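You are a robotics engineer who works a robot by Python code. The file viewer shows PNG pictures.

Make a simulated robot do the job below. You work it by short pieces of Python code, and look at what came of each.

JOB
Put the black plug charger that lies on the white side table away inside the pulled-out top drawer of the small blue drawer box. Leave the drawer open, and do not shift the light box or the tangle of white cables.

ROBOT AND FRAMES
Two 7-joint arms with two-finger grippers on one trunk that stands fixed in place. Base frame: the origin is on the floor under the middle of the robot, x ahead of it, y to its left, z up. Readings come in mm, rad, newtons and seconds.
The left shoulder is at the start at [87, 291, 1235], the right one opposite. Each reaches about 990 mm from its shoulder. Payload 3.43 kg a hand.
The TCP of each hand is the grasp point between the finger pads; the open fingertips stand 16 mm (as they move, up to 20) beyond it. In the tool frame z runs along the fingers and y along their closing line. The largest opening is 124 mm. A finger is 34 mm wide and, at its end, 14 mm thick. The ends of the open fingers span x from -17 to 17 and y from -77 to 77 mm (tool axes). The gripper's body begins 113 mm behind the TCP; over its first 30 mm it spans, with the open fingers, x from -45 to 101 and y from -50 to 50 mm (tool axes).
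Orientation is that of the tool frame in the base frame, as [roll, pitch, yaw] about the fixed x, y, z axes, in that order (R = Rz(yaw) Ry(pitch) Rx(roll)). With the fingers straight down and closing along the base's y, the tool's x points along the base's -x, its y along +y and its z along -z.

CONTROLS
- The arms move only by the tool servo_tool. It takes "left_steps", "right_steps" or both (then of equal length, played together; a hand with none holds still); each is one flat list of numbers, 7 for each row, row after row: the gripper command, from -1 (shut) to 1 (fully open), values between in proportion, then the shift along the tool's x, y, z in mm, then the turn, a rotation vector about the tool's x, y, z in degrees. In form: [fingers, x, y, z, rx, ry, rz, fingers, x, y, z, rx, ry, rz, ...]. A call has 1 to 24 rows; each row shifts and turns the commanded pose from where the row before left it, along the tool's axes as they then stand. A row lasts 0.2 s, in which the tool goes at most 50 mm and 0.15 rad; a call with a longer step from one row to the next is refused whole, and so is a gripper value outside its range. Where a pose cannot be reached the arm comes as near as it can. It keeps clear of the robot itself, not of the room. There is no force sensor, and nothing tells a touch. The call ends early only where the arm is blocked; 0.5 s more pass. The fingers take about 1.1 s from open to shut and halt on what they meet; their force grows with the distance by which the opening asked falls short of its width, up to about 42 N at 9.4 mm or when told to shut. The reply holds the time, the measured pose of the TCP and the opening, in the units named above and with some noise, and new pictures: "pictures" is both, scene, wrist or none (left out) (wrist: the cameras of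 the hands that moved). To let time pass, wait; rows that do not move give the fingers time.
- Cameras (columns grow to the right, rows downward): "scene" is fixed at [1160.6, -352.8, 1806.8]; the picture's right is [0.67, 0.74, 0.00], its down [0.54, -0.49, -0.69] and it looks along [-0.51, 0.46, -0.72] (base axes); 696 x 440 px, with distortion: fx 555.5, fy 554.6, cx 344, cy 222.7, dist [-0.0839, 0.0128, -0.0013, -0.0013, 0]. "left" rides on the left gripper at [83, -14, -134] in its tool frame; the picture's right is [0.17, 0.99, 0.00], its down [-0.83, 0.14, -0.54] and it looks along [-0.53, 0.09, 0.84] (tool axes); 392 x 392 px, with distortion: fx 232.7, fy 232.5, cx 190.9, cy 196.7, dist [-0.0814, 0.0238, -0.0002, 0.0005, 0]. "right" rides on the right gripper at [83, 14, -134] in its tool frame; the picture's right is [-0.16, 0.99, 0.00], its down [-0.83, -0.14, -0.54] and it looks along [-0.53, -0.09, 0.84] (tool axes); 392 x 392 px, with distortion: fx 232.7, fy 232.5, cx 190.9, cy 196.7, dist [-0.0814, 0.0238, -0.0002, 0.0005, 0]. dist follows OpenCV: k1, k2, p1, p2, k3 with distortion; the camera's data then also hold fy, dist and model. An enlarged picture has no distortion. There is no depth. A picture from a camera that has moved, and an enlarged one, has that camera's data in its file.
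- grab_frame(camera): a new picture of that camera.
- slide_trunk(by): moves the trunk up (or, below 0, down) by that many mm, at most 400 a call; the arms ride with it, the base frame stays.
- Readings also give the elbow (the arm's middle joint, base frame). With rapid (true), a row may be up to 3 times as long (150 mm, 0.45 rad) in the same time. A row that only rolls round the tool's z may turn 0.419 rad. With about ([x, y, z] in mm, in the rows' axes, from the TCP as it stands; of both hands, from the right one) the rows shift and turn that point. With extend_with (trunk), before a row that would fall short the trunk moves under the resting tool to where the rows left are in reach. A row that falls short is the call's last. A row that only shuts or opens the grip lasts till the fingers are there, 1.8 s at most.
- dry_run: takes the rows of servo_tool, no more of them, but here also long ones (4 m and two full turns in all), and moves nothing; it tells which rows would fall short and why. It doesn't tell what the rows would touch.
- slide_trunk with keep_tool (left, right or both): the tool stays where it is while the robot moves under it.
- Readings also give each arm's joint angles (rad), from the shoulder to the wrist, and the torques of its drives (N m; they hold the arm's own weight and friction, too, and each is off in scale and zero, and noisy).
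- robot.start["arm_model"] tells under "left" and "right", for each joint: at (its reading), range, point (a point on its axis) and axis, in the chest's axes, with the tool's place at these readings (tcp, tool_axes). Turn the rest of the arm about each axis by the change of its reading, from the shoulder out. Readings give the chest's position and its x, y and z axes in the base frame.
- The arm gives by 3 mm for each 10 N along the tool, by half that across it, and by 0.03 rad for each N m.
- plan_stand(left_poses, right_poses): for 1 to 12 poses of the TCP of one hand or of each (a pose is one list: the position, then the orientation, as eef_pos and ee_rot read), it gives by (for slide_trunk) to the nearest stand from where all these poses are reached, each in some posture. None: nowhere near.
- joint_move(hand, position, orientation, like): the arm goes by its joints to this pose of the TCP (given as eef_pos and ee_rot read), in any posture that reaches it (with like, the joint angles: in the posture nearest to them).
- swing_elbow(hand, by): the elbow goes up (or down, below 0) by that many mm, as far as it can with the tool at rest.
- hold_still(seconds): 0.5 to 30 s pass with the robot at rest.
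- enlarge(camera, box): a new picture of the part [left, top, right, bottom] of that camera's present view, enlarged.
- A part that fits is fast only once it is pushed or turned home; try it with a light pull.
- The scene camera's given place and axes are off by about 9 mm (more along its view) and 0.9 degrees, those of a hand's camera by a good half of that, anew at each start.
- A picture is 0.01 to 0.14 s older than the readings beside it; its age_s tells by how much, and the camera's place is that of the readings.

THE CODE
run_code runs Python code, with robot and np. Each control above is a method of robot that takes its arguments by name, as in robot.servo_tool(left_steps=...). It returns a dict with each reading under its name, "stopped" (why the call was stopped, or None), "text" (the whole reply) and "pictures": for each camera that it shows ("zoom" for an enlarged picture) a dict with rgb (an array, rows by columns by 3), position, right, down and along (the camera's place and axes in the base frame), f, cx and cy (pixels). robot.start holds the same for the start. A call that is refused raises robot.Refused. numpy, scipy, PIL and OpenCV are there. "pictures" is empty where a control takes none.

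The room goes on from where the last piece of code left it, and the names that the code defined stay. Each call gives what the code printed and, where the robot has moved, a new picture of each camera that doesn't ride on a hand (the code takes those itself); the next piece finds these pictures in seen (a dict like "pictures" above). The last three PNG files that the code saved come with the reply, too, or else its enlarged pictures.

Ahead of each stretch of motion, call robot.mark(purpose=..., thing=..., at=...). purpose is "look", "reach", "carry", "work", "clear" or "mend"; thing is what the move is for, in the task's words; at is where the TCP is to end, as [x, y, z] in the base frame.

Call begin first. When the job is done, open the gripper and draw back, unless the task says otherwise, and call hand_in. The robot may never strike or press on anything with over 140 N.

Request:
begin()

```text
The code runs in /workdir/runs/start0.
clock: 0.0
left_eef_pos: [498.5, 401.6, 1169.1]
left_ee_rot: [-3.141, 0.001, 3.141]
left_gripper_width: 124.3
left_joint angles: [0.133, 2.429, 0.644, 1.899, -1.314, 0.731, 2.456]
left_joint torques: [19.6, 8.41, 9.09, -5.29, -0.09, 0.05, -0.05]
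left_elbow: [232.1, 529.3, 1503.0]
right_eef_pos: [509.5, -55.4, 1096.8]
right_ee_rot: [3.14, 0.0, 3.141]
right_gripper_width: 124.1
right_joint angles: [2.932, 0.101, -2.098, 1.806, -0.958, 0.691, -3.011]
right_joint torques: [20.97, 5.3, 6.87, -5.69, 0.09, 0.15, -0.14]
right_elbow: [365.3, -301.6, 1505.0]
trunk travel left (down, up): [-391.0, 200.0]
chest position: [70.9, -0.2, 1244.7]
chest axes: [[0.854, 0.0003, -0.5202], [-0.0004, 1.0, 0.0], [0.5202, 0.0002, 0.854]]
at 0 s; pictures: scene
```

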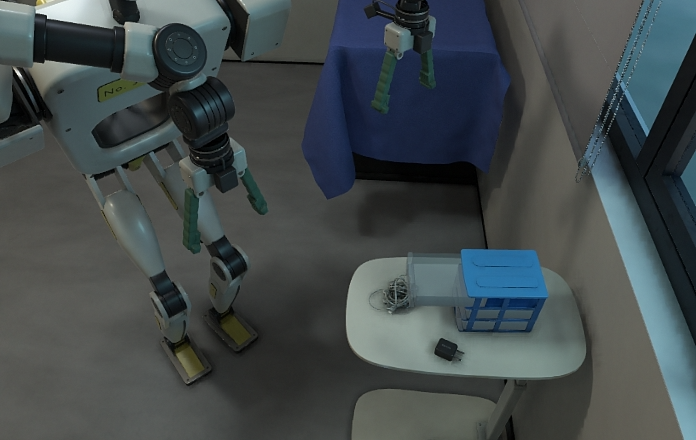

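```python
from PIL import Image
import cv2, json
print(robot.start.keys())
print(robot.start['text'])
r=robot.enlarge(camera='scene', box=[340,220,600,390])
print(r['text'])
Image.fromarray(r['pictures']['zoom']['rgb']).save('z0.png')
z0=r['pictures']['zoom']
print({k:v for k,v in z0.items() if k!='rgb'})
for c in ['left','right']:
    r=robot.grab_frame(camera=c)
    p=r['pictures'][c]
    Image.fromarray(p['rgb']).resize((784,784),Image.LANCZOS).save(c+'0.png')
    globals()[c+'0']=p
    print({k:v for k,v in p.items() if k!='rgb'})
```

```text
dict_keys(['stopped', 'text', 'clock', 'left_eef_pos', 'left_ee_rot', 'left_gripper_width', 'left_joint angles', 'left_joint torques', 'left_elbow', 'right_eef_pos', 'right_ee_rot', 'right_gripper_width', 'right_joint angles', 'right_joint torques', 'right_elbow', 'trunk travel left (down, up)', 'chest position', 'chest axes', 'pictures', 'arm_model'])
clock: 0.0
left_eef_pos: [498.5, 401.6, 1169.1]
left_ee_rot: [-3.141, 0.001, 3.141]
left_gripper_width: 124.3
left_joint angles: [0.133, 2.429, 0.644, 1.899, -1.314, 0.731, 2.456]
left_joint torques: [19.6, 8.41, 9.09, -5.29, -0.09, 0.05, -0.05]
left_elbow: [232.1, 529.3, 1503.0]
right_eef_pos: [509.5, -55.4, 1096.8]
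right_ee_rot: [3.14, 0.0, 3.141]
right_gripper_width: 124.1
right_joint angles: [2.932, 0.101, -2.098, 1.806, -0.958, 0.691, -3.011]
right_joint torques: [20.97, 5.3, 6.87, -5.69, 0.09, 0.15, -0.14]
right_elbow: [365.3, -301.6, 1505.0]
trunk travel left (down, up): [-391.0, 200.0]
chest position: [70.9, -0.2, 1244.7]
chest axes: [[0.854, 0.0003, -0.5202], [-0.0004, 1.0, 0.0], [0.5202, 0.0002, 0.854]]
2.51 times; it has an f, cx and cy of its own
{'position': array([1160.6, -352.8, 1806.8]), 'right': array([0.6727, 0.7399, 0.    ]), 'down': array([ 0.5354, -0.4868, -0.6901]), 'along': array([-0.5106,  0.4643, -0.7237]), 'f': 1395.7, 'cx': 21.8, 'cy': 6.8, 'age_s': 0.056}
{'position': array([ 415.2,  388. , 1302.2]), 'right': array([-1.671e-01,  9.859e-01,  4.000e-04]), 'down': array([0.83  , 0.1404, 0.5397]), 'along': array([ 0.532 ,  0.0905, -0.8419]), 'f': 232.7, 'cx': 190.9, 'cy': 196.7, 'fy': 232.5, 'dist': array([-0.0814,  0.0238, -0.0002,  0.0005,  0.    ]), 'model': 'radial', 'age_s': 0.018}
{'position': array([ 426.1,  -43.1, 1231. ]), 'right': array([ 1.636e-01,  9.865e-01, -6.000e-04]), 'down': array([ 0.8295, -0.1372,  0.5414]), 'along': array([ 0.534 , -0.089 , -0.8407]), 'f': 232.7, 'cx': 190.9, 'cy': 196.7, 'fy': 232.5, 'dist': array([-0.0814,  0.0238, -0.0002,  0.0005,  0.    ]), 'model': 'radial', 'age_s': 0.015}
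at 0 s; pictures: z0.png, left0.png, right0.png
```

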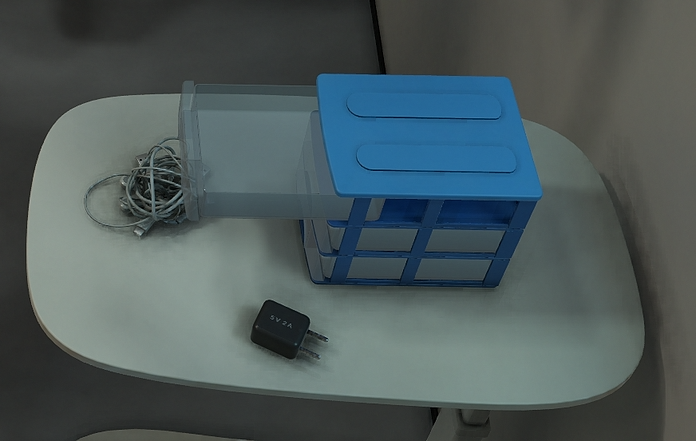

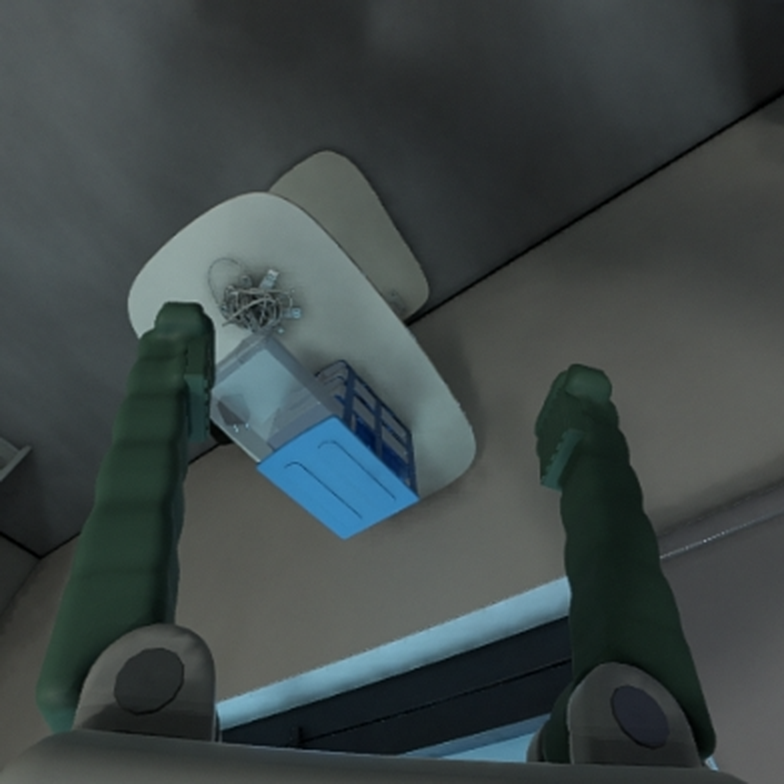

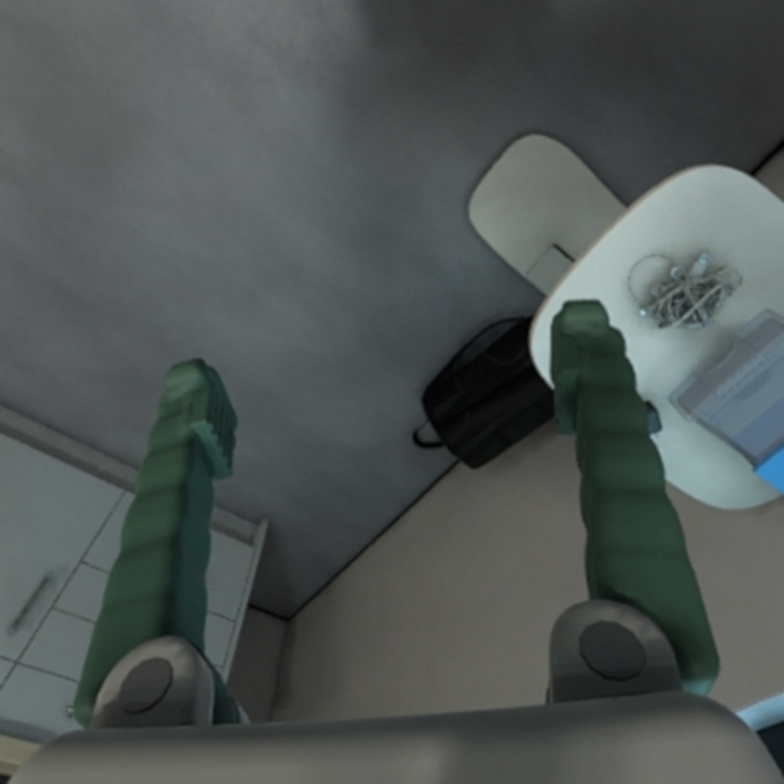

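```python
def zoom(cam,box,name):
    r=robot.enlarge(camera=cam, box=box)
    p=r['pictures']['zoom']
    Image.fromarray(p['rgb']).save(name+'.png')
    print(name,r['text'],p['rgb'].shape,{k:v for k,v in p.items() if k!='rgb'})
    return p
zl=zoom('left',[90,125,250,285],'zl')
zs=zoom('scene',[395,240,555,340],'zs')
zr=zoom('right',[290,115,392,260],'zr')
```

```text
zl 2.39 times; it has an f, cx and cy of its own (392, 392, 3) {'position': array([ 415.2,  388. , 1302.2]), 'right': array([-1.671e-01,  9.859e-01,  4.000e-04]), 'down': array([0.83  , 0.1404, 0.5397]), 'along': array([ 0.532 ,  0.0905, -0.8419]), 'f': 555.5, 'cx': 248.0, 'cy': 175.1, 'age_s': 0.018}
zs 4.25 times; it has an f, cx and cy of its own (441, 696, 3) {'position': array([1160.6, -352.8, 1806.8]), 'right': array([0.6727, 0.7399, 0.    ]), 'down': array([ 0.5354, -0.4868, -0.6901]), 'along': array([-0.5106,  0.4643, -0.7237]), 'f': 2360.5, 'cx': -217.2, 'cy': -71.0, 'age_s': 0.056}
zr 2.55 times; it has an f, cx and cy of its own (392, 392, 3) {'position': array([ 426.1,  -43.1, 1231. ]), 'right': array([ 1.636e-01,  9.865e-01, -6.000e-04]), 'down': array([ 0.8295, -0.1372,  0.5414]), 'along': array([ 0.534 , -0.089 , -0.8407]), 'f': 594.0, 'cx': -161.6, 'cy': 220.9, 'age_s': 0.015}
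at 0 s; pictures: zl.png, zs.png, zr.png
```

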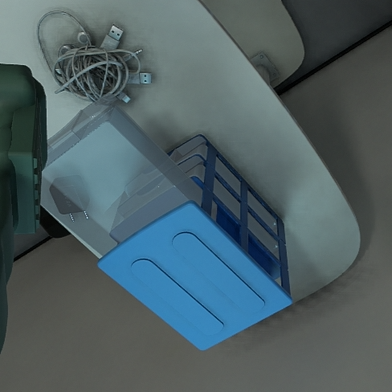

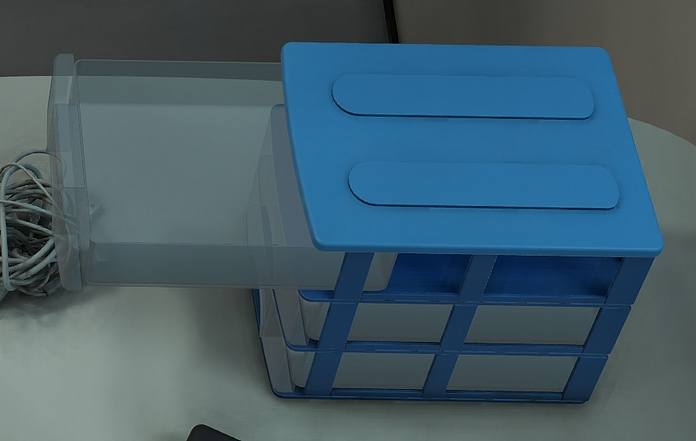

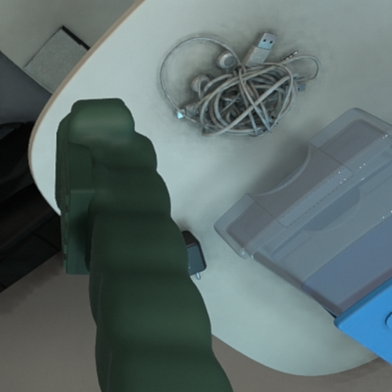

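```python
zc=zoom('scene',[410,325,490,375],'zc')
```

```text
zc 8.51 times; it has an f, cx and cy of its own (441, 696, 3) {'position': array([1160.6, -352.8, 1806.8]), 'right': array([0.6727, 0.7399, 0.    ]), 'down': array([ 0.5354, -0.4868, -0.6901]), 'along': array([-0.5106,  0.4643, -0.7237]), 'f': 4727.7, 'cx': -564.6, 'cy': -876.9, 'age_s': 0.056}
at 0 s; pictures: zc.png
```

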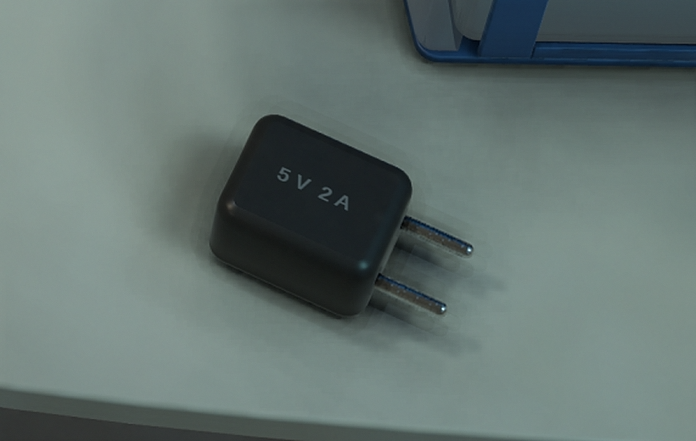

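```python
def ray(p,uv):
    u,v=uv
    if 'dist' in p:
        K=np.array([[p['f'],0,p['cx']],[0,p['fy'],p['cy']],[0,0,1]])
        x,y=cv2.undistortPoints(np.array([[[u,v]]],float),K,np.array(p['dist']))[0,0]
    else:
        x=(u-p['cx'])/p['f']; y=(v-p['cy'])/p['f']
    d=np.array(p['along'])+x*np.array(p['right'])+y*np.array(p['down'])
    return np.array(p['position'],float), d/np.linalg.norm(d)
def tri(*obs):
    A=np.zeros((3,3));b=np.zeros(3);rs=[]
    for p,uv in obs:
        o,d=ray(p,uv);M=np.eye(3)-np.outer(d,d);A+=M;b+=M@o;rs.append((o,M))
    X=np.linalg.solve(A,b)
    return X.round(1),[round(float(np.linalg.norm(M@(X-o))),1) for o,M in rs]
def onz(p,uv,z):
    o,d=ray(p,uv);return (o+d*(z-o[2])/d[2]).round(1)
def proj(p,X):
    v=np.array(X,float)-p['position']
    c=np.array([v@p['right'],v@p['down'],v@p['along']])
    if 'dist' in p:
        K=np.array([[p['f'],0,p['cx']],[0,p['fy'],p['cy']],[0,0,1]])
        return cv2.projectPoints(c[None],np.zeros(3),np.zeros(3),K,np.array(p['dist']))[0][0,0]
    return np.array([p['cx']+p['f']*c[0]/c[2],p['cy']+p['f']*c[1]/c[2]])
print('A',tri((zs,(283,43)),(zl,(191,201))))
print('B',tri((zs,(607,47)),(zl,(293,301))))
print('C',tri((zs,(662,252)),(zl,(203,351))))
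print('D',tri((zs,(315,250)),(zl,(97,263))),tri((zs,(315,250)),(zl,(97,263)),(zr,(335,322))))
print('drawer front far',tri((zs,(62,55)),(zl,(113,100)),(zr,(355,108))))
print('drawer front near',tri((zs,(68,237)),(zr,(215,228))))
print('prong tips',tri((zc,(470,250)),(zl,(87,218))),tri((zc,(443,308)),(zl,(73,220))))
print('usb',tri((zl,(117,31)),(zr,(268,39))))
Image.fromarray(zl['rgb']).resize((1176,1176),Image.LANCZOS).save('a.png')
Image.fromarray(zr['rgb']).resize((1176,1176),Image.LANCZOS).save('b.png')
zl2=zoom('left',[100,185,140,225],'zl2')
```

```text
A (array([733.2, 388.2, 863.8]), [3.2, 3.2])
B (array([849.9, 514.1, 862. ]), [2.6, 2.6])
C (array([945. , 424.2, 862.5]), [0.1, 0.1])
D (array([829.2, 298.7, 861.7]), [1.6, 1.6]) (array([826.6, 301.5, 862.9]), [3.6, 3.6, 5.3])
drawer front far (array([649.2, 304.5, 834.9]), [12.1, 2.5, 10.9])
drawer front near (array([734.9, 220.1, 837.6]), [9.4, 9.4])
prong tips (array([874.5, 259.7, 735.2]), [3.3, 3.3]) (array([880.5, 241.9, 735.2]), [3.1, 3.1])
usb (array([621.5, 284.9, 735.2]), [0.7, 0.7])
zl2 9.53 times; it has an f, cx and cy of its own (392, 392, 3) {'position': array([ 415.2,  388. , 1302.2]), 'right': array([-1.671e-01,  9.859e-01,  4.000e-04]), 'down': array([0.83  , 0.1404, 0.5397]), 'along': array([ 0.532 ,  0.0905, -0.8419]), 'f': 2217.0, 'cx': 878.7, 'cy': 115.5, 'age_s': 0.018}
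at 0 s; pictures: a.png, b.png, zl2.png
```

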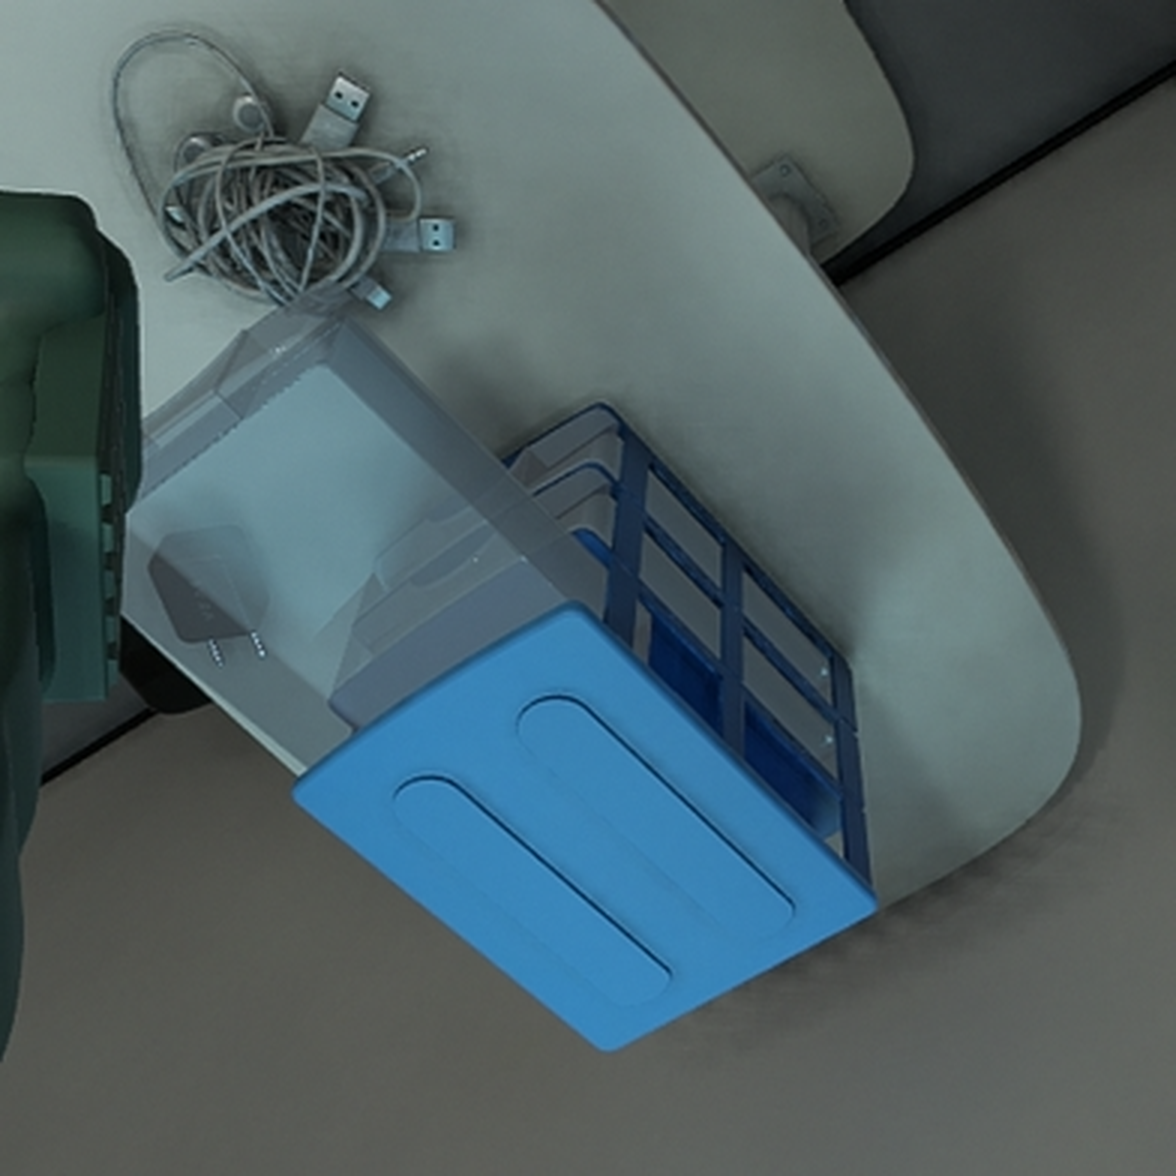

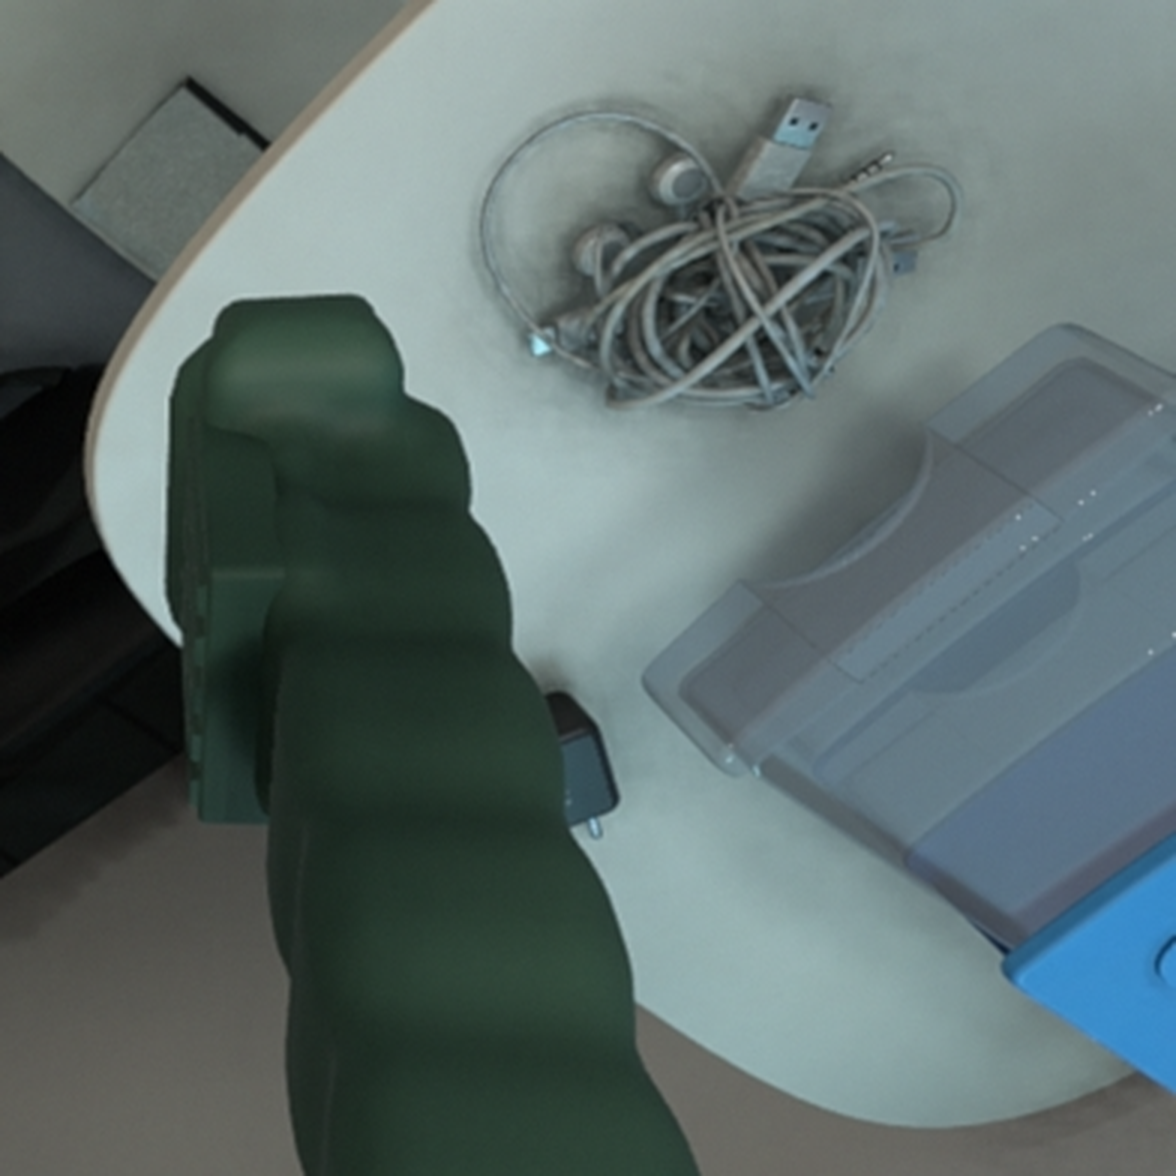

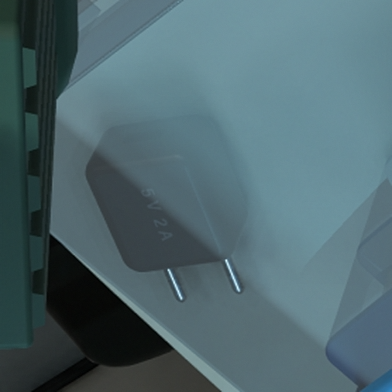

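```python
print('5',tri((zc,(284,175)),(zl2,(149,192))))
print('A',tri((zc,(343,202)),(zl2,(166,236))))
print('tips',tri((zc,(470,250)),(zl2,(239,290))),tri((zc,(443,308)),(zl2,(181,299))))
print('tip3',tri((zc,(470,250)),(zl2,(239,290)),(zr,(596/3,834/3))),tri((zl2,(239,290)),(zr,(596/3,834/3))))
print('roots',tri((zc,(405,223)),(zl2,(226,260))),tri((zc,(378,280)),(zl2,(168,269))))
for zt in (745,748,751):
    print(zt,[onz(zc,uv,zt) for uv in [(266,110),(417,173),(372,272),(222,206)]])
for zt in (720,724,728):
    print(zt,'bottom',[onz(zc,uv,zt) for uv in [(208,256),(356,322)]], 'box foot',[onz(zs,uv,zt) for uv in [(273,400),(588,403)]], onz(zl,(603/3,402/3),zt))
print('drawer')
for zt in (850,855):
    print(zt,[onz(zs,uv,zt) for uv in [(57,55),(74,55),(76,60),(280,64),(77,243),(315,247)]])
    print(zt,'L',[onz(zl,np.array(uv)/3,zt) for uv in [(345,318),(527,560),(325,360),(130,515),(125,620),(300,780)]])
    print(zt,'R',[onz(zr,np.array(uv)/3,zt) for uv in [(735,772),(1000,950),(1160,405)]])
```

```text
5 (array([832.2, 235.3, 747.1]), [2.6, 2.6])
A (array([847.7, 240.3, 747.5]), [2.4, 2.4])
tips (array([874.9, 260.2, 735.4]), [2.6, 2.6]) (array([881. , 241.9, 736.1]), [2.5, 2.5])
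tip3 (array([873.2, 262.6, 736.8]), [3.2, 4.3, 4.7]) (array([863.2, 261.1, 747.3]), [0.0, 0.0])
roots (array([860.3, 254.9, 737.3]), [0.5, 0.5]) (array([866.5, 236.9, 737.9]), [0.4, 0.4])
745 [array([817.2, 250. , 745. ]), array([855.4, 264.5, 745. ]), array([866.1, 233.9, 745. ]), array([828.2, 220.3, 745. ])]
748 [array([818.2, 248.3, 748. ]), array([856.3, 262.7, 748. ]), array([867. , 232.3, 748. ]), array([829.1, 218.6, 748. ])]
751 [array([819.1, 246.6, 751. ]), array([857.2, 261. , 751. ]), array([867.8, 230.6, 751. ]), array([830.1, 217. , 751. ])]
720 bottom [array([827.7, 220. , 720. ]), array([865.7, 233.6, 720. ])] box foot [array([827.4, 304.3, 720. ]), array([941.8, 427.3, 720. ])] [735.2 385.8 720. ]
724 bottom [array([828.9, 217.9, 724. ]), array([866.8, 231.5, 724. ])] box foot [array([828.7, 301.9, 724. ]), array([942.6, 424.4, 724. ])] [733.  385.8 724. ]
728 bottom [array([830.1, 215.8, 728. ]), array([867.9, 229.3, 728. ])] box foot [array([829.9, 299.5, 728. ]), array([943.4, 421.6, 728. ])] [730.8 385.8 728. ]
drawer
850 [array([652.5, 306.8, 850. ]), array([658.6, 313.5, 850. ]), array([661.7, 311.7, 850. ]), array([736.5, 389.8, 850. ]), array([743.5, 224.2, 850. ]), array([824.6, 309.8, 850. ])]
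850 L [array([648.4, 306.9, 850. ]), array([726., 369., 850.]), array([663.5, 301.5, 850. ]), array([730. , 241.6, 850. ]), array([772.6, 238.8, 850. ]), array([834. , 298.3, 850. ])]
850 R [array([754.7, 229.4, 850. ]), array([832.4, 316.1, 850. ]), array([660.2, 305.5, 850. ])]
855 [array([655.2, 303.3, 855. ]), array([661.2, 310. , 855. ]), array([664.3, 308.2, 855. ]), array([738.7, 385.9, 855. ]), array([745.6, 221.2, 855. ]), array([826.3, 306.3, 855. ])]
855 L [array([645.8, 307.8, 855. ]), array([722.6, 369.2, 855. ]), array([660.7, 302.5, 855. ]), array([726.5, 243.3, 855. ]), array([768.6, 240.4, 855. ]), array([829.3, 299.3, 855. ])]
855 R [array([750.4, 225.8, 855. ]), array([827.1, 311.4, 855. ]), array([657.1, 300.9, 855. ])]
at 0 s; pictures: none, as the robot has not moved
```

```python
from scipy.spatial.transform import Rotation as Rot
zf=zoom('scene',[160,130,300,260],'zf')
zg=zoom('scene',[340,0,470,120],'zg')
def Rtool(yaw,lean,roll=0):
    # yaw: direction of the charger's axis; lean: body goes toward +axis; roll: body goes toward -closing (away from box)
    R0=np.array([[-1,0,0],[0,1,0],[0,0,-1]],float)
    return Rot.from_euler('z',yaw,degrees=True).as_matrix()@Rot.from_euler('x',roll,degrees=True).as_matrix()@Rot.from_euler('y',lean,degrees=True).as_matrix()@R0
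def eul(R): return Rot.from_matrix(R).as_euler('xyz').round(4).tolist()
for lean in (0,10,15,20,25):
    R=Rtool(20,lean)
    poses=[[841,240,748]+eul(R),[870,240,900]+eul(R),[740,300,900]+eul(R),[740,300,836]+eul(R)]
    print(lean,R[:,2].round(2),robot.plan_stand(left_poses=poses)['text'])
print(json.dumps(robot.start['arm_model']['left'],default=lambda a:np.array(a).tolist()))
```

```text
zf 3.35 times; it has an f, cx and cy of its own (441, 696, 3) {'position': array([1160.6, -352.8, 1806.8]), 'right': array([0.6727, 0.7399, 0.    ]), 'down': array([ 0.5354, -0.4868, -0.6901]), 'along': array([-0.5106,  0.4643, -0.7237]), 'f': 1861.5, 'cx': 732.9, 'cy': 313.8, 'age_s': 0.056}
zg 3.56 times; it has an f, cx and cy of its own (441, 696, 3) {'position': array([1160.6, -352.8, 1806.8]), 'right': array([0.6727, 0.7399, 0.    ]), 'down': array([ 0.5354, -0.4868, -0.6901]), 'along': array([-0.5106,  0.4643, -0.7237]), 'f': 1977.5, 'cx': 126.4, 'cy': 807.6, 'age_s': 0.056}
0 [ 0.  0. -1.] by: None
10 [-0.16 -0.06 -0.98] by: None
15 [-0.24 -0.09 -0.97] by: None
20 [-0.32 -0.12 -0.94] by: None
25 [-0.4  -0.14 -0.91] by: None
{"at": [0.13177, 2.4302, 0.64385, 1.89857, -1.31406, 0.73112, 2.45603], "range": [[-1.15192, 2.96706], [-0.40143, 2.56563], [-2.56563, 2.56563], [0.03491, 2.51327], [-1.46608, 1.46608], [-2.00713, 2.00713], [-3.00197, 3.00197]], "point": [[20.0, 216.0, 0.0], [20.0, 291.0, 0.0], [8.5, 366.3, 86.7], [5.5, 527.6, 304.8], [211.9, 366.6, 394.7], [278.4, 400.6, 365.3], [307.0, 400.6, 318.3]], "axis": [[0.0, -1.0, 0.0], [0.9913, 0.0, 0.1314], [0.0995, -0.6529, -0.7509], [0.6636, 0.6058, -0.4388], [-0.1445, -0.4718, -0.8698], [-0.5413, 0.7735, -0.3297], [-0.5202, 0.0, 0.8541]], "slides": [false, false, false, false, false, false, false], "tcp": [405.9, 400.6, 156.0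], "tool_axes": [[-0.8541, -0.001, -0.5202], [-0.0009, 1.0, -0.0005], [0.5202, 0.0, -0.8541]]}
at 0 s; pictures: scene, zf.png, zg.png
```

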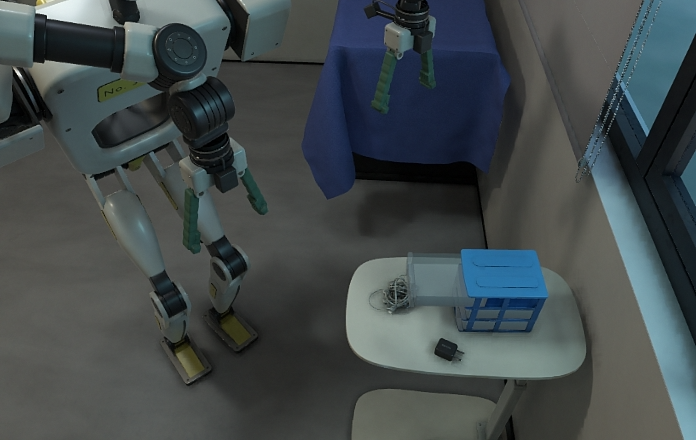

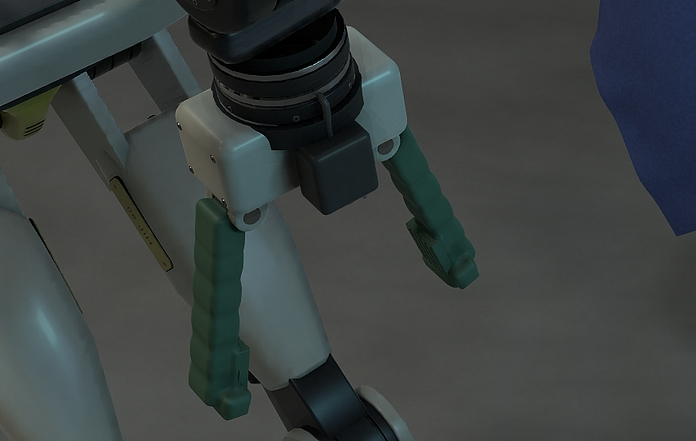

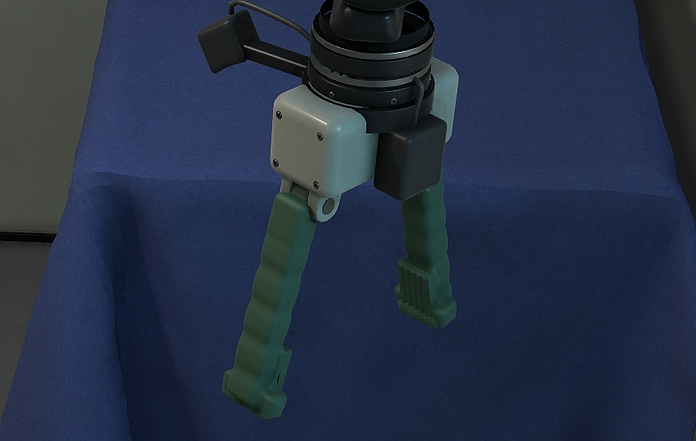

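```python
for hand in ('left','right'):
  for yaw,sg in ((20,1),(200,-1)):
    for lean in (-30,-20,-10,0,10,20):
        R=Rtool(yaw,lean*sg)
        out=[]
        for P in ([841,240,746],[841,240,880],[740,300,836],[740,300,900]):
            out.append(robot.plan_stand(**{hand+'_poses':[P+eul(R)]})['text'])
        print(hand,yaw,lean,out)
```

```text
left 20 -30 ['by: -300.0', 'by: -300.0', 'by: 0.0', 'by: 0.0']
left 20 -20 ['by: -300.0', 'by: -300.0', 'by: 0.0', 'by: 0.0']
left 20 -10 ['by: -300.0', 'by: -100.0', 'by: -100.0', 'by: -100.0']
left 20 0 ['by: None', 'by: None', 'by: -200.0', 'by: -200.0']
left 20 10 ['by: None', 'by: None', 'by: -200.0', 'by: None']
left 20 20 ['by: None', 'by: None', 'by: None', 'by: None']
left 200 -30 ['by: -300.0', 'by: -300.0', 'by: 0.0', 'by: 0.0']
left 200 -20 ['by: -300.0', 'by: -300.0', 'by: 0.0', 'by: 0.0']
left 200 -10 ['by: -300.0', 'by: -100.0', 'by: -100.0', 'by: -100.0']
left 200 0 ['by: None', 'by: None', 'by: -200.0', 'by: -200.0']
left 200 10 ['by: None', 'by: None', 'by: -200.0', 'by: 0.0']
left 200 20 ['by: None', 'by: None', 'by: None', 'by: None']
right 20 -30 ['by: None', 'by: None', 'by: None', 'by: None']
right 20 -20 ['by: None', 'by: None', 'by: None', 'by: None']
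right 20 -10 ['by: None', 'by: None', 'by: None', 'by: None']
right 20 0 ['by: None', 'by: None', 'by: None', 'by: None']
right 20 10 ['by: None', 'by: None', 'by: None', 'by: None']
right 20 20 ['by: None', 'by: None', 'by: None', 'by: None']
right 200 -30 ['by: None', 'by: None', 'by: None', 'by: None']
right 200 -20 ['by: None', 'by: None', 'by: None', 'by: None']
right 200 -10 ['by: None', 'by: None', 'by: None', 'by: None']
right 200 0 ['by: None', 'by: None', 'by: None', 'by: None']
right 200 10 ['by: None', 'by: None', 'by: None', 'by: None']
right 200 20 ['by: None', 'by: None', 'by: None', 'by: None']
at 0 s; pictures: scene
```

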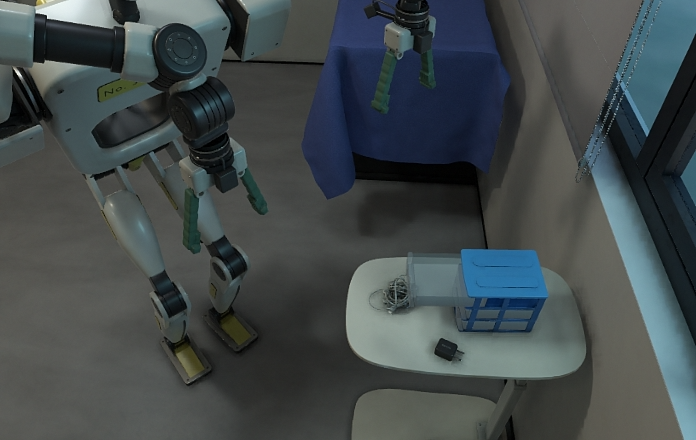

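```python
D=np.array([828.,300.,0]); ang=np.radians(47.3)
U=np.array([np.cos(ang),np.sin(ang),0]); V=np.array([np.sin(ang),-np.cos(ang),0])
def box(X): X=np.array(X)-D; return np.array([X@U,X@V,X[2]]).round(1)
def onv(p,uv,v):
    o,d=ray(p,uv); t=(v-(o-D)@V)/(d@V); return box(o+t*d)
for v in (-4,-8):
    print(v,[onv(zs,uv,v) for uv in [(77,243),(315,247),(80,287),(385,290),(58,236),(62,290),(273,400),(588,403)]])
for v in (-118,-122):
    print(v,[onv(zs,uv,v) for uv in [(76,60),(280,64),(80,103),(275,105)]])
print('table',[onz(z0,uv,724)[:2] for uv in [(27,280),(60,115),(140,95),(60,345),(200,390),(520,405),(645,330),(600,175)]])
for lean in (-8,-12,-16,-20):
  for roll in (0,8,12):
    R=Rtool(22,lean,roll)
    poses=[[843,236,750]+eul(R),(np.array([843,236,750])-140*R[:,2]).tolist()+eul(R),[740,300,910]+eul(Rtool(22,lean)),[740,300,836]+eul(Rtool(22,lean))]
    print(lean,roll,R[:,2].round(2),robot.plan_stand(left_poses=poses)['text'])
za=zoom('left',[50,140,130,260],'za')
zb=zoom('left',[250,170,330,270],'zb')
zf2=zoom('scene',[365,75,405,118],'zf2')
```

```text
-4 [array([-114.4,   -4. ,  859.2]), array([  3. ,  -4. , 857.1]), array([-109.5,   -4. ,  821.9]), array([ 44.1,  -4. , 820.9]), array([-124.2,   -4. ,  864.9]), array([-118.4,   -4. ,  819.2]), array([  3.,  -4., 719.]), array([171.5,  -4. , 718. ])]
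-8 [array([-113.6,   -8. ,  853.7]), array([  4.4,  -8. , 851.6]), array([-108.7,   -8. ,  816.2]), array([ 45.8,  -8. , 815.2]), array([-123.5,   -8. ,  859.4]), array([-117.6,   -8. ,  813.5]), array([  4.5,  -8. , 712.7]), array([174. ,  -8. , 711.7])]
-118 [array([-106.4, -118. ,  864.2]), array([ 7.000e-01, -1.180e+02,  8.619e+02]), array([-101.1, -118. ,  828.9]), array([   3.2, -118. ,  828.1])]
-122 [array([-105.7, -122. ,  859.5]), array([   2. , -122. ,  857.2]), array([-100.4, -122. ,  824. ]), array([   4.5, -122. ,  823.3])]
table [array([652.1, 115.9]), array([532.7, 269.7]), array([568.2, 347.4]), array([720.1,  92.7]), array([831.3, 151.3]), array([1022.1,  340.6]), array([1054.9,  483. ]), array([936. , 602.9])]
-8 0 [ 0.13  0.05 -0.99] by: None
-8 8 [ 0.08  0.18 -0.98] by: -200.0
-8 12 [ 0.05  0.24 -0.97] by: None
-12 0 [ 0.19  0.08 -0.98] by: -200.0
-12 8 [ 0.14  0.2  -0.97] by: None
-12 12 [ 0.12  0.27 -0.96] by: None
-16 0 [ 0.26  0.1  -0.96] by: -200.0
-16 8 [ 0.21  0.23 -0.95] by: None
-16 12 [ 0.18  0.29 -0.94] by: None
-20 0 [ 0.32  0.13 -0.94] by: -200.0
-20 8 [ 0.27  0.25 -0.93] by: -200.0
-20 12 [ 0.24  0.31 -0.92] by: None
za 3.16 times; it has an f, cx and cy of its own (392, 392, 3) {'position': array([ 415.2,  388. , 1302.2]), 'right': array([-1.671e-01,  9.859e-01,  4.000e-04]), 'down': array([0.83  , 0.1404, 0.5397]), 'along': array([ 0.532 ,  0.0905, -0.8419]), 'f': 734.3, 'cx': 522.8, 'cy': 185.0, 'age_s': 0.018}
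zb 3.79 times; it has an f, cx and cy of its own (392, 392, 3) {'position': array([ 415.2,  388. , 1302.2]), 'right': array([-1.671e-01,  9.859e-01,  4.000e-04]), 'down': array([0.83  , 0.1404, 0.5397]), 'along': array([ 0.532 ,  0.0905, -0.8419]), 'f': 881.8, 'cx': -189.4, 'cy': 103.9, 'age_s': 0.018}
zf2 10.08 times; it has an f, cx and cy of its own (441, 696, 3) {'position': array([1160.6, -352.8, 1806.8]), 'right': array([0.6727, 0.7399, 0.    ]), 'down': array([ 0.5354, -0.4868, -0.6901]), 'along': array([-0.5106,  0.4643, -0.7237]), 'f': 5599.1, 'cx': -68.1, 'cy': 1500.4, 'age_s': 0.056}
at 0 s; pictures: scene, za.png, zb.png, zf2.png
```

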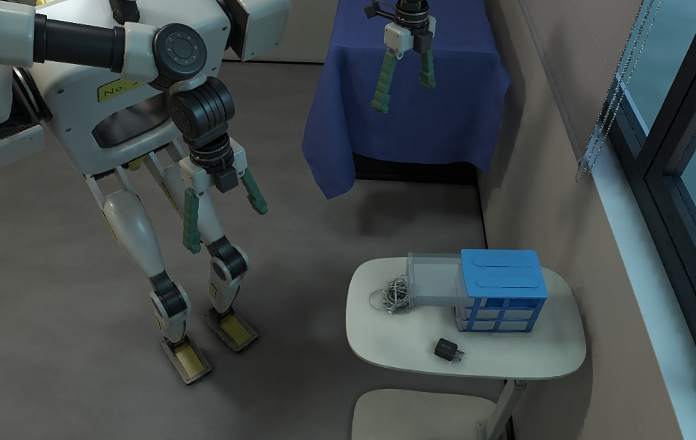

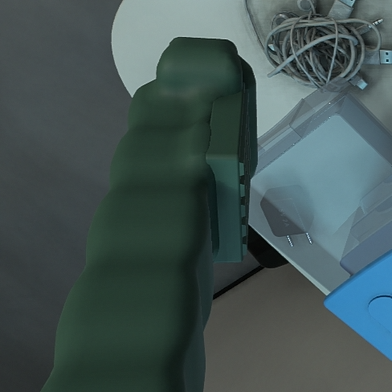

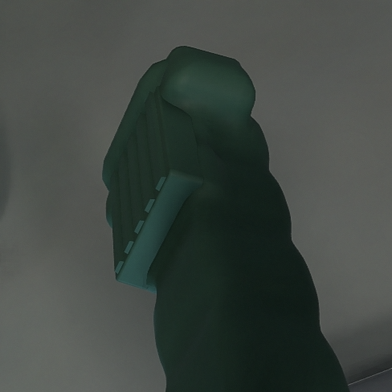

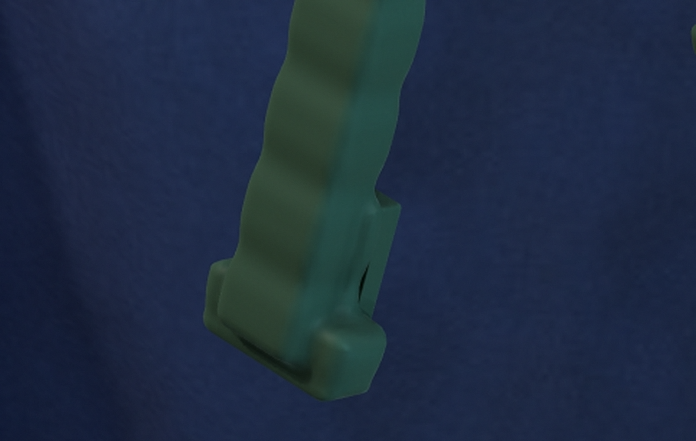

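```python
import time
t=time.time()
for lean,roll in ((-12,8),(-16,10),(-20,10),(-25,12),(-30,15)):
    R=Rtool(22,lean,roll)
    for z in (750,820,890):
        out=[]
        for x in (800,820,840,860,880):
            out.append(robot.plan_stand(left_poses=[[x,236,z]+eul(R)])['by'])
        print(lean,roll,z,out)
print(time.time()-t)
```

```text
-12 8 750 [-300.0, -300.0, -300.0, -200.0, -300.0]
-12 8 820 [-300.0, -300.0, -200.0, -200.0, -300.0]
-12 8 890 [-200.0, -100.0, None, -300.0, None]
-16 10 750 [-300.0, -300.0, -300.0, -200.0, -300.0]
-16 10 820 [-300.0, -300.0, -200.0, -200.0, None]
-16 10 890 [-200.0, -100.0, -100.0, -300.0, None]
-20 10 750 [-300.0, -300.0, -300.0, -300.0, -300.0]
-20 10 820 [-300.0, -300.0, -300.0, -200.0, -200.0]
-20 10 890 [-200.0, -200.0, -100.0, -200.0, -200.0]
-25 12 750 [-300.0, -300.0, -300.0, -300.0, -300.0]
-25 12 820 [-200.0, -300.0, -300.0, -300.0, -200.0]
-25 12 890 [-200.0, -200.0, -200.0, -200.0, -200.0]
-30 15 750 [-200.0, -200.0, -200.0, -200.0, -300.0]
-30 15 820 [-100.0, -200.0, -200.0, -200.0, -200.0]
-30 15 890 [-100.0, -100.0, -100.0, -200.0, -200.0]
9.671912908554077
at 0 s; pictures: scene
```

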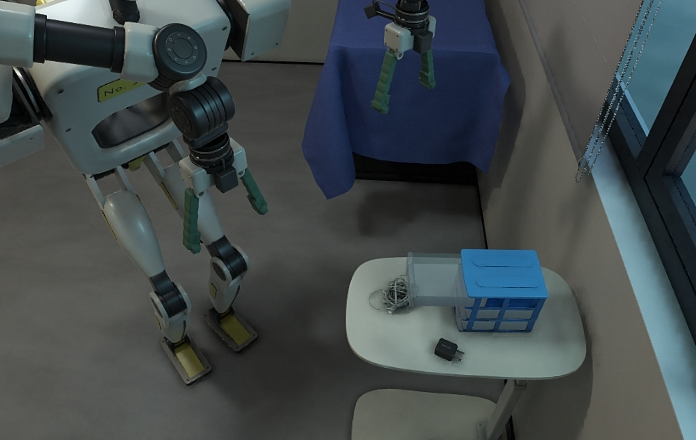

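```python
def grid(x,y,z,n=5):
    return np.array(np.meshgrid(np.linspace(*x,n),np.linspace(*y,n),np.linspace(*z,n))).reshape(3,-1).T
def hand_pts(w):
    P={}
    f=[]
    for s in (1,-1):
        for t in np.linspace(0,1,13):
            z=-105+t*124; yo=50+t*(w/2+15-50); hw=17 if (t>0.85 or t<0.1) else 13
            for x in (-hw,0,hw):
                for y in (yo,yo-14): f.append([x,s*y,z])
    P['fing']=np.array(f)
    P['body']=np.vstack([grid((-27,27),(-50,50),(-165,-113),7),grid((-45,-20),(-20,20),(-160,-113))])
    P['cam']=grid((62,108),(-36,8),(-165,-115))
    P['hull']=grid((-45,101),(-50,50),(-143,-113),9)
    return P
obst=[((0,173),(-131,0),(722,863)),((-115,0),(-125,-4),(814,859)),((-126,-112),(-129,-1),(812,862))]
def clear(pos,R,w):
    out={}
    for k,P in hand_pts(w).items():
        W=P@R.T+pos; B=np.c_[(W-D)@U,(W-D)@V,W[:,2]]
        d=[]
        for o in obst:
            lo=np.array([a[0] for a in o]);hi=np.array([a[1] for a in o])
            d.append(np.linalg.norm(np.maximum(np.maximum(lo-B,B-hi),0),axis=1).min())
        out[k]=round(min(d),1)
        if k=='fing': out['low']=round(W[:,2].min(),1)
    return out
for yaw in (20,26):
  for lean,roll in ((-8,8),(-8,12),(-12,8),(-12,12),(-16,12),(-16,16)):
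    R=Rtool(yaw,lean,roll)
    c=np.array([842,240,737.])-R[:,1]*3
    pos=c-R[:,2]*14
    print(yaw,lean,roll,pos.round(),clear(pos,R,56),clear(pos-R[:,2]*40,R,56))
def cur(r,h='left'):
    return np.array(r[h+'_eef_pos'],float),Rot.from_euler('xyz',r[h+'_ee_rot']).as_matrix()
def rows_from(p0,R0,poses,grips):
    rows=[];p,R=p0,R0
    for (q,Q),g in zip(poses,grips):
        rows+= [float(g)]+(R.T@(q-p)).tolist()+np.degrees(Rot.from_matrix(R.T@Q).as_rotvec()).tolist()
        p,R=q,Q
    return rows
p0,R0=cur(robot.start)
for P in ([700,230,1170],[740,215,1170],[780,205,1160]):
    print(P,robot.dry_run(left_steps=rows_from(p0,R0,[(np.array(P,float),Rtool(22,-12,12))],[0]))['text'])
```

```text
20 -8 8 [842. 235. 750.] {'fing': np.float64(12.5), 'low': np.float64(723.4), 'body': np.float64(9.9), 'cam': np.float64(15.7), 'hull': np.float64(0.0)} {'fing': np.float64(16.1), 'low': np.float64(762.6), 'body': np.float64(45.8), 'cam': np.float64(36.5), 'hull': np.float64(30.7)}
20 -8 12 [842. 234. 750.] {'fing': np.float64(19.0), 'low': np.float64(720.3), 'body': np.float64(17.8), 'cam': np.float64(23.7), 'hull': np.float64(0.0)} {'fing': np.float64(21.0), 'low': np.float64(759.0), 'body': np.float64(50.5), 'cam': np.float64(42.5), 'hull': np.float64(32.8)}
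20 -12 8 [841. 234. 750.] {'fing': np.float64(8.6), 'low': np.float64(722.3), 'body': np.float64(4.5), 'cam': np.float64(15.2), 'hull': np.float64(0.0)} {'fing': np.float64(12.5), 'low': np.float64(761.0), 'body': np.float64(41.1), 'cam': np.float64(31.6), 'hull': np.float64(25.0)}
20 -12 12 [841. 234. 750.] {'fing': np.float64(15.6), 'low': np.float64(719.2), 'body': np.float64(12.4), 'cam': np.float64(22.5), 'hull': np.float64(0.0)} {'fing': np.float64(18.4), 'low': np.float64(757.5), 'body': np.float64(44.7), 'cam': np.float64(38.2), 'hull': np.float64(27.0)}
20 -16 12 [840. 233. 750.] {'fing': np.float64(11.8), 'low': np.float64(718.2), 'body': np.float64(7.3), 'cam': np.float64(21.0), 'hull': np.float64(0.0)} {'fing': np.float64(15.7), 'low': np.float64(755.8), 'body': np.float64(38.7), 'cam': np.float64(34.8), 'hull': np.float64(22.0)}
20 -16 16 [841. 232. 749.] {'fing': np.float64(18.5), 'low': np.float64(715.2), 'body': np.float64(15.0), 'cam': np.float64(28.1), 'hull': np.float64(0.0)} {'fing': np.float64(20.5), 'low': np.float64(752.2), 'body': np.float64(41.4), 'cam': np.float64(42.6), 'hull': np.float64(24.3)}
26 -8 8 [842. 235. 750.] {'fing': np.float64(14.2), 'low': np.float64(723.4), 'body': np.float64(12.5), 'cam': np.float64(26.5), 'hull': np.float64(0.0)} {'fing': np.float64(17.0), 'low': np.float64(762.6), 'body': np.float64(46.9), 'cam': np.float64(43.8), 'hull': np.float64(32.3)}
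26 -8 12 [843. 234. 750.] {'fing': np.float64(19.8), 'low': np.float64(720.3), 'body': np.float64(20.9), 'cam': np.float64(34.5), 'hull': np.float64(0.0)} {'fing': np.float64(22.1), 'low': np.float64(759.0), 'body': np.float64(52.4), 'cam': np.float64(51.3), 'hull': np.float64(35.3)}
26 -12 8 [842. 234. 750.] {'fing': np.float64(11.2), 'low': np.float64(722.3), 'body': np.float64(8.1), 'cam': np.float64(26.1), 'hull': np.float64(0.0)} {'fing': np.float64(14.8), 'low': np.float64(761.0), 'body': np.float64(41.9), 'cam': np.float64(39.6), 'hull': np.float64(27.0)}
26 -12 12 [842. 234. 750.] {'fing': np.float64(18.0), 'low': np.float64(719.2), 'body': np.float64(16.4), 'cam': np.float64(33.4), 'hull': np.float64(0.0)} {'fing': np.float64(20.0), 'low': np.float64(757.5), 'body': np.float64(46.8), 'cam': np.float64(47.5), 'hull': np.float64(29.7)}
26 -16 12 [841. 233. 750.] {'fing': np.float64(15.2), 'low': np.float64(718.2), 'body': np.float64(12.2), 'cam': np.float64(32.0), 'hull': np.float64(0.0)} {'fing': np.float64(17.7), 'low': np.float64(755.8), 'body': np.float64(39.9), 'cam': np.float64(44.5), 'hull': np.float64(24.6)}
26 -16 16 [841. 232. 749.] {'fing': np.float64(20.8), 'low': np.float64(715.2), 'body': np.float64(20.2), 'cam': np.float64(39.1), 'hull': np.float64(1.4)} {'fing': np.float64(22.8), 'low': np.float64(752.2), 'body': np.float64(43.5), 'cam': np.float64(53.0), 'hull': np.float64(27.2)}
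[700, 230, 1170] left hand would fall short: row 1 (row 1: joint 2, 5 at its end (1 is at the shoulder); short by 175.0 mm and 0.297 rad; another posture of the arm reaches the last pose; with extend_with the robot looks for a place from which the rows are in reach)
[740, 215, 1170] left hand would fall short: row 1 (row 1: joint 2, 5 at its end (1 is at the shoulder); short by 215.0 mm and 0.332 rad; the last pose is in reach with the trunk moved by 150.0 mm; with extend_with the robot looks for a place from which the rows are in reach)
[780, 205, 1160] left hand would fall short: row 1 (row 1: joint 2, 5 at its end (1 is at the shoulder); short by 248.0 mm and 0.332 rad; the last pose is in reach with the trunk moved by -50.0 mm; with extend_with the robot looks for a place from which the rows are in reach)
at 0 s; pictures: scene
```

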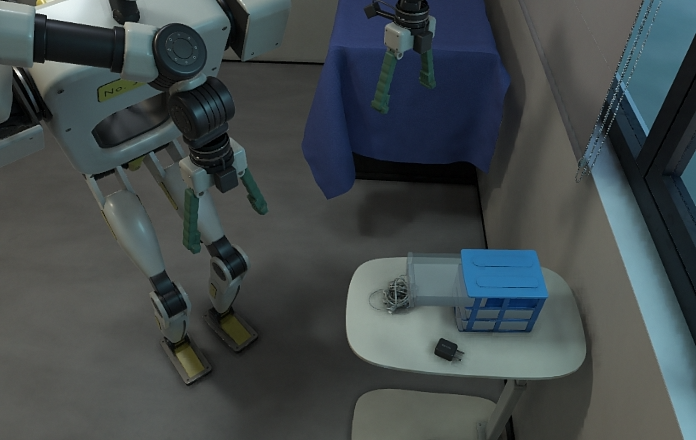

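```python
from scipy.optimize import least_squares
am=robot.start['arm_model']['left']
AT=np.array(am['at']);RNG=np.array(am['range']);PT=np.array(am['point']);AX=np.array(am['axis']);AX/=np.linalg.norm(AX,axis=1)[:,None]
TCP=np.array(am['tcp']);TA=Rot.from_matrix(np.array(am['tool_axes']).T).as_matrix()
def fk(q,ch):
    R=np.eye(3);t=np.zeros(3);pts=[]
    for i in range(7):
        pts.append(R@PT[i]+t)
        Ri=Rot.from_rotvec(AX[i]*(q[i]-AT[i])).as_matrix()
        t=R@(PT[i]-Ri@PT[i])+t;R=R@Ri
    cp,cR=ch
    return cp+cR@(R@TCP+t),cR@R@TA,[cp+cR@p for p in pts]
def chest(r): return np.array(r['chest position'],float),np.array(r['chest axes']).T
ch0=chest(robot.start);q0=np.array(robot.start['left_joint angles'])
print(fk(q0,ch0)[:2])
def ik(P,R,ch,qs,w=0.5):
    def f(q):
        p,Q,_=fk(q,ch)
        return np.r_[p-P,200*Rot.from_matrix(Q.T@R).as_rotvec(),w*(q-qs)]
    s=least_squares(f,np.clip(qs,RNG[:,0]+.021,RNG[:,1]-.021),bounds=(RNG[:,0]+.02,RNG[:,1]-.02),max_nfev=60)
    return s.x,np.linalg.norm(s.fun[:6])
rng=np.random.default_rng(0)
for ch in [(np.array([130,0,995.]),Rot.from_euler('y',40,degrees=True).as_matrix()),(np.array([170,0,995.]),Rot.from_euler('y',55,degrees=True).as_matrix())]:
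  for P in ([842,234,752],[810,200,900],[740,300,900]):
    R=Rtool(24,-10,11)
    q,e=ik(np.array(P),R,ch,q0); print(P,'near',q.round(2),round(e,1),fk(q,ch)[2][3].round())
    for k in range(4):
        q,e=ik(np.array(P),R,ch,rng.uniform(RNG[:,0],RNG[:,1])*0.6)
        if e<2: print('    ',q.round(2),round(e,1),fk(q,ch)[2][3].round())
```

```text
(array([ 498.48348935,  400.60509084, 1167.1073632 ]), array([[-9.99960453e-01, -1.41370804e-03,  1.13709675e-03],
       [-1.37508142e-03,  9.99998668e-01, -9.50562790e-04],
       [-1.13577210e-03, -9.37348684e-04, -9.99960935e-01]]))
[842, 234, 752] near [-0.74  2.55  1.56  1.43 -1.34 -0.16  2.74] 102.0 [ 479.  480. 1025.]
     [ 2.22 -0.27 -0.27  0.05  1.31 -1.57 -0.62] 0.0 [514. 179. 997.]
[810, 200, 900] near [-0.47  2.55  1.54  1.52 -1.43  0.05  2.87] 116.2 [ 456.  480. 1112.]
[740, 300, 900] near [-0.23  2.55  1.19  1.57 -1.45  0.27  2.87] 60.8 [ 421.  482. 1174.]
[842, 234, 752] near [-0.46  2.55  1.56  1.49 -1.41 -0.12  2.82] 88.8 [ 514.  480. 1030.]
     [ 2.85 -0.   -2.24  0.77 -1.45  0.46  2.66] 0.0 [ 553.  264. 1080.]
[810, 200, 900] near [-0.15  2.55  1.48  1.59 -1.45  0.13  2.95] 104.8 [ 484.  480. 1127.]
[740, 300, 900] near [ 0.1   2.55  1.14  1.67 -1.45  0.34  2.94] 51.2 [ 443.  483. 1188.]
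at 0 s; pictures: none, as the robot has not moved
```

```python
Rf=Rot.from_euler('y',90,degrees=True).as_matrix()@np.diag([1,1,1.])
for z in (1400,1200,1000,800):
    out=[]
    for x in range(1020,1300,30):
        b=robot.plan_stand(left_poses=[[x,291,z]+eul(Rf)])['by']; out.append((x,b))
        if b is None and len(out)>1 and out[-2][1] is None: break
    print(z,out)
print([onz(robot.start['pictures']['scene'],uv,750) for uv in [(330,45),(500,55),(345,0)]],[onz(robot.start['pictures']['scene'],uv,0) for uv in [(357,180),(478,185),(487,245),(188,360),(232,330)]])
```

```text
solution.py:74: UserWarning: Gimbal lock detected. Setting third angle to zero since it is not possible to uniquely determine all angles.
1400 [(1020, None), (1050, None)]
1200 [(1020, -200.0), (1050, -200.0), (1080, None), (1110, None)]
1000 [(1020, -300.0), (1050, -300.0), (1080, -300.0), (1110, None), (1140, None)]
800 [(1020, -300.0), (1050, -300.0), (1080, -300.0), (1110, None), (1140, None)]
[array([-317. ,  918.7,  750. ]), array([ 164.2, 1348.4,  750. ]), array([-572.3, 1229.5,  750. ])] [array([-283.9, 1046. ,   -0. ]), array([ 135.4, 1455.4,    0. ]), array([ 404.6, 1176.7,    0. ]), array([ 17.3, -86.5,   0. ]), array([ 17.9, 109.1,   0. ])]
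at 0 s; pictures: scene
```

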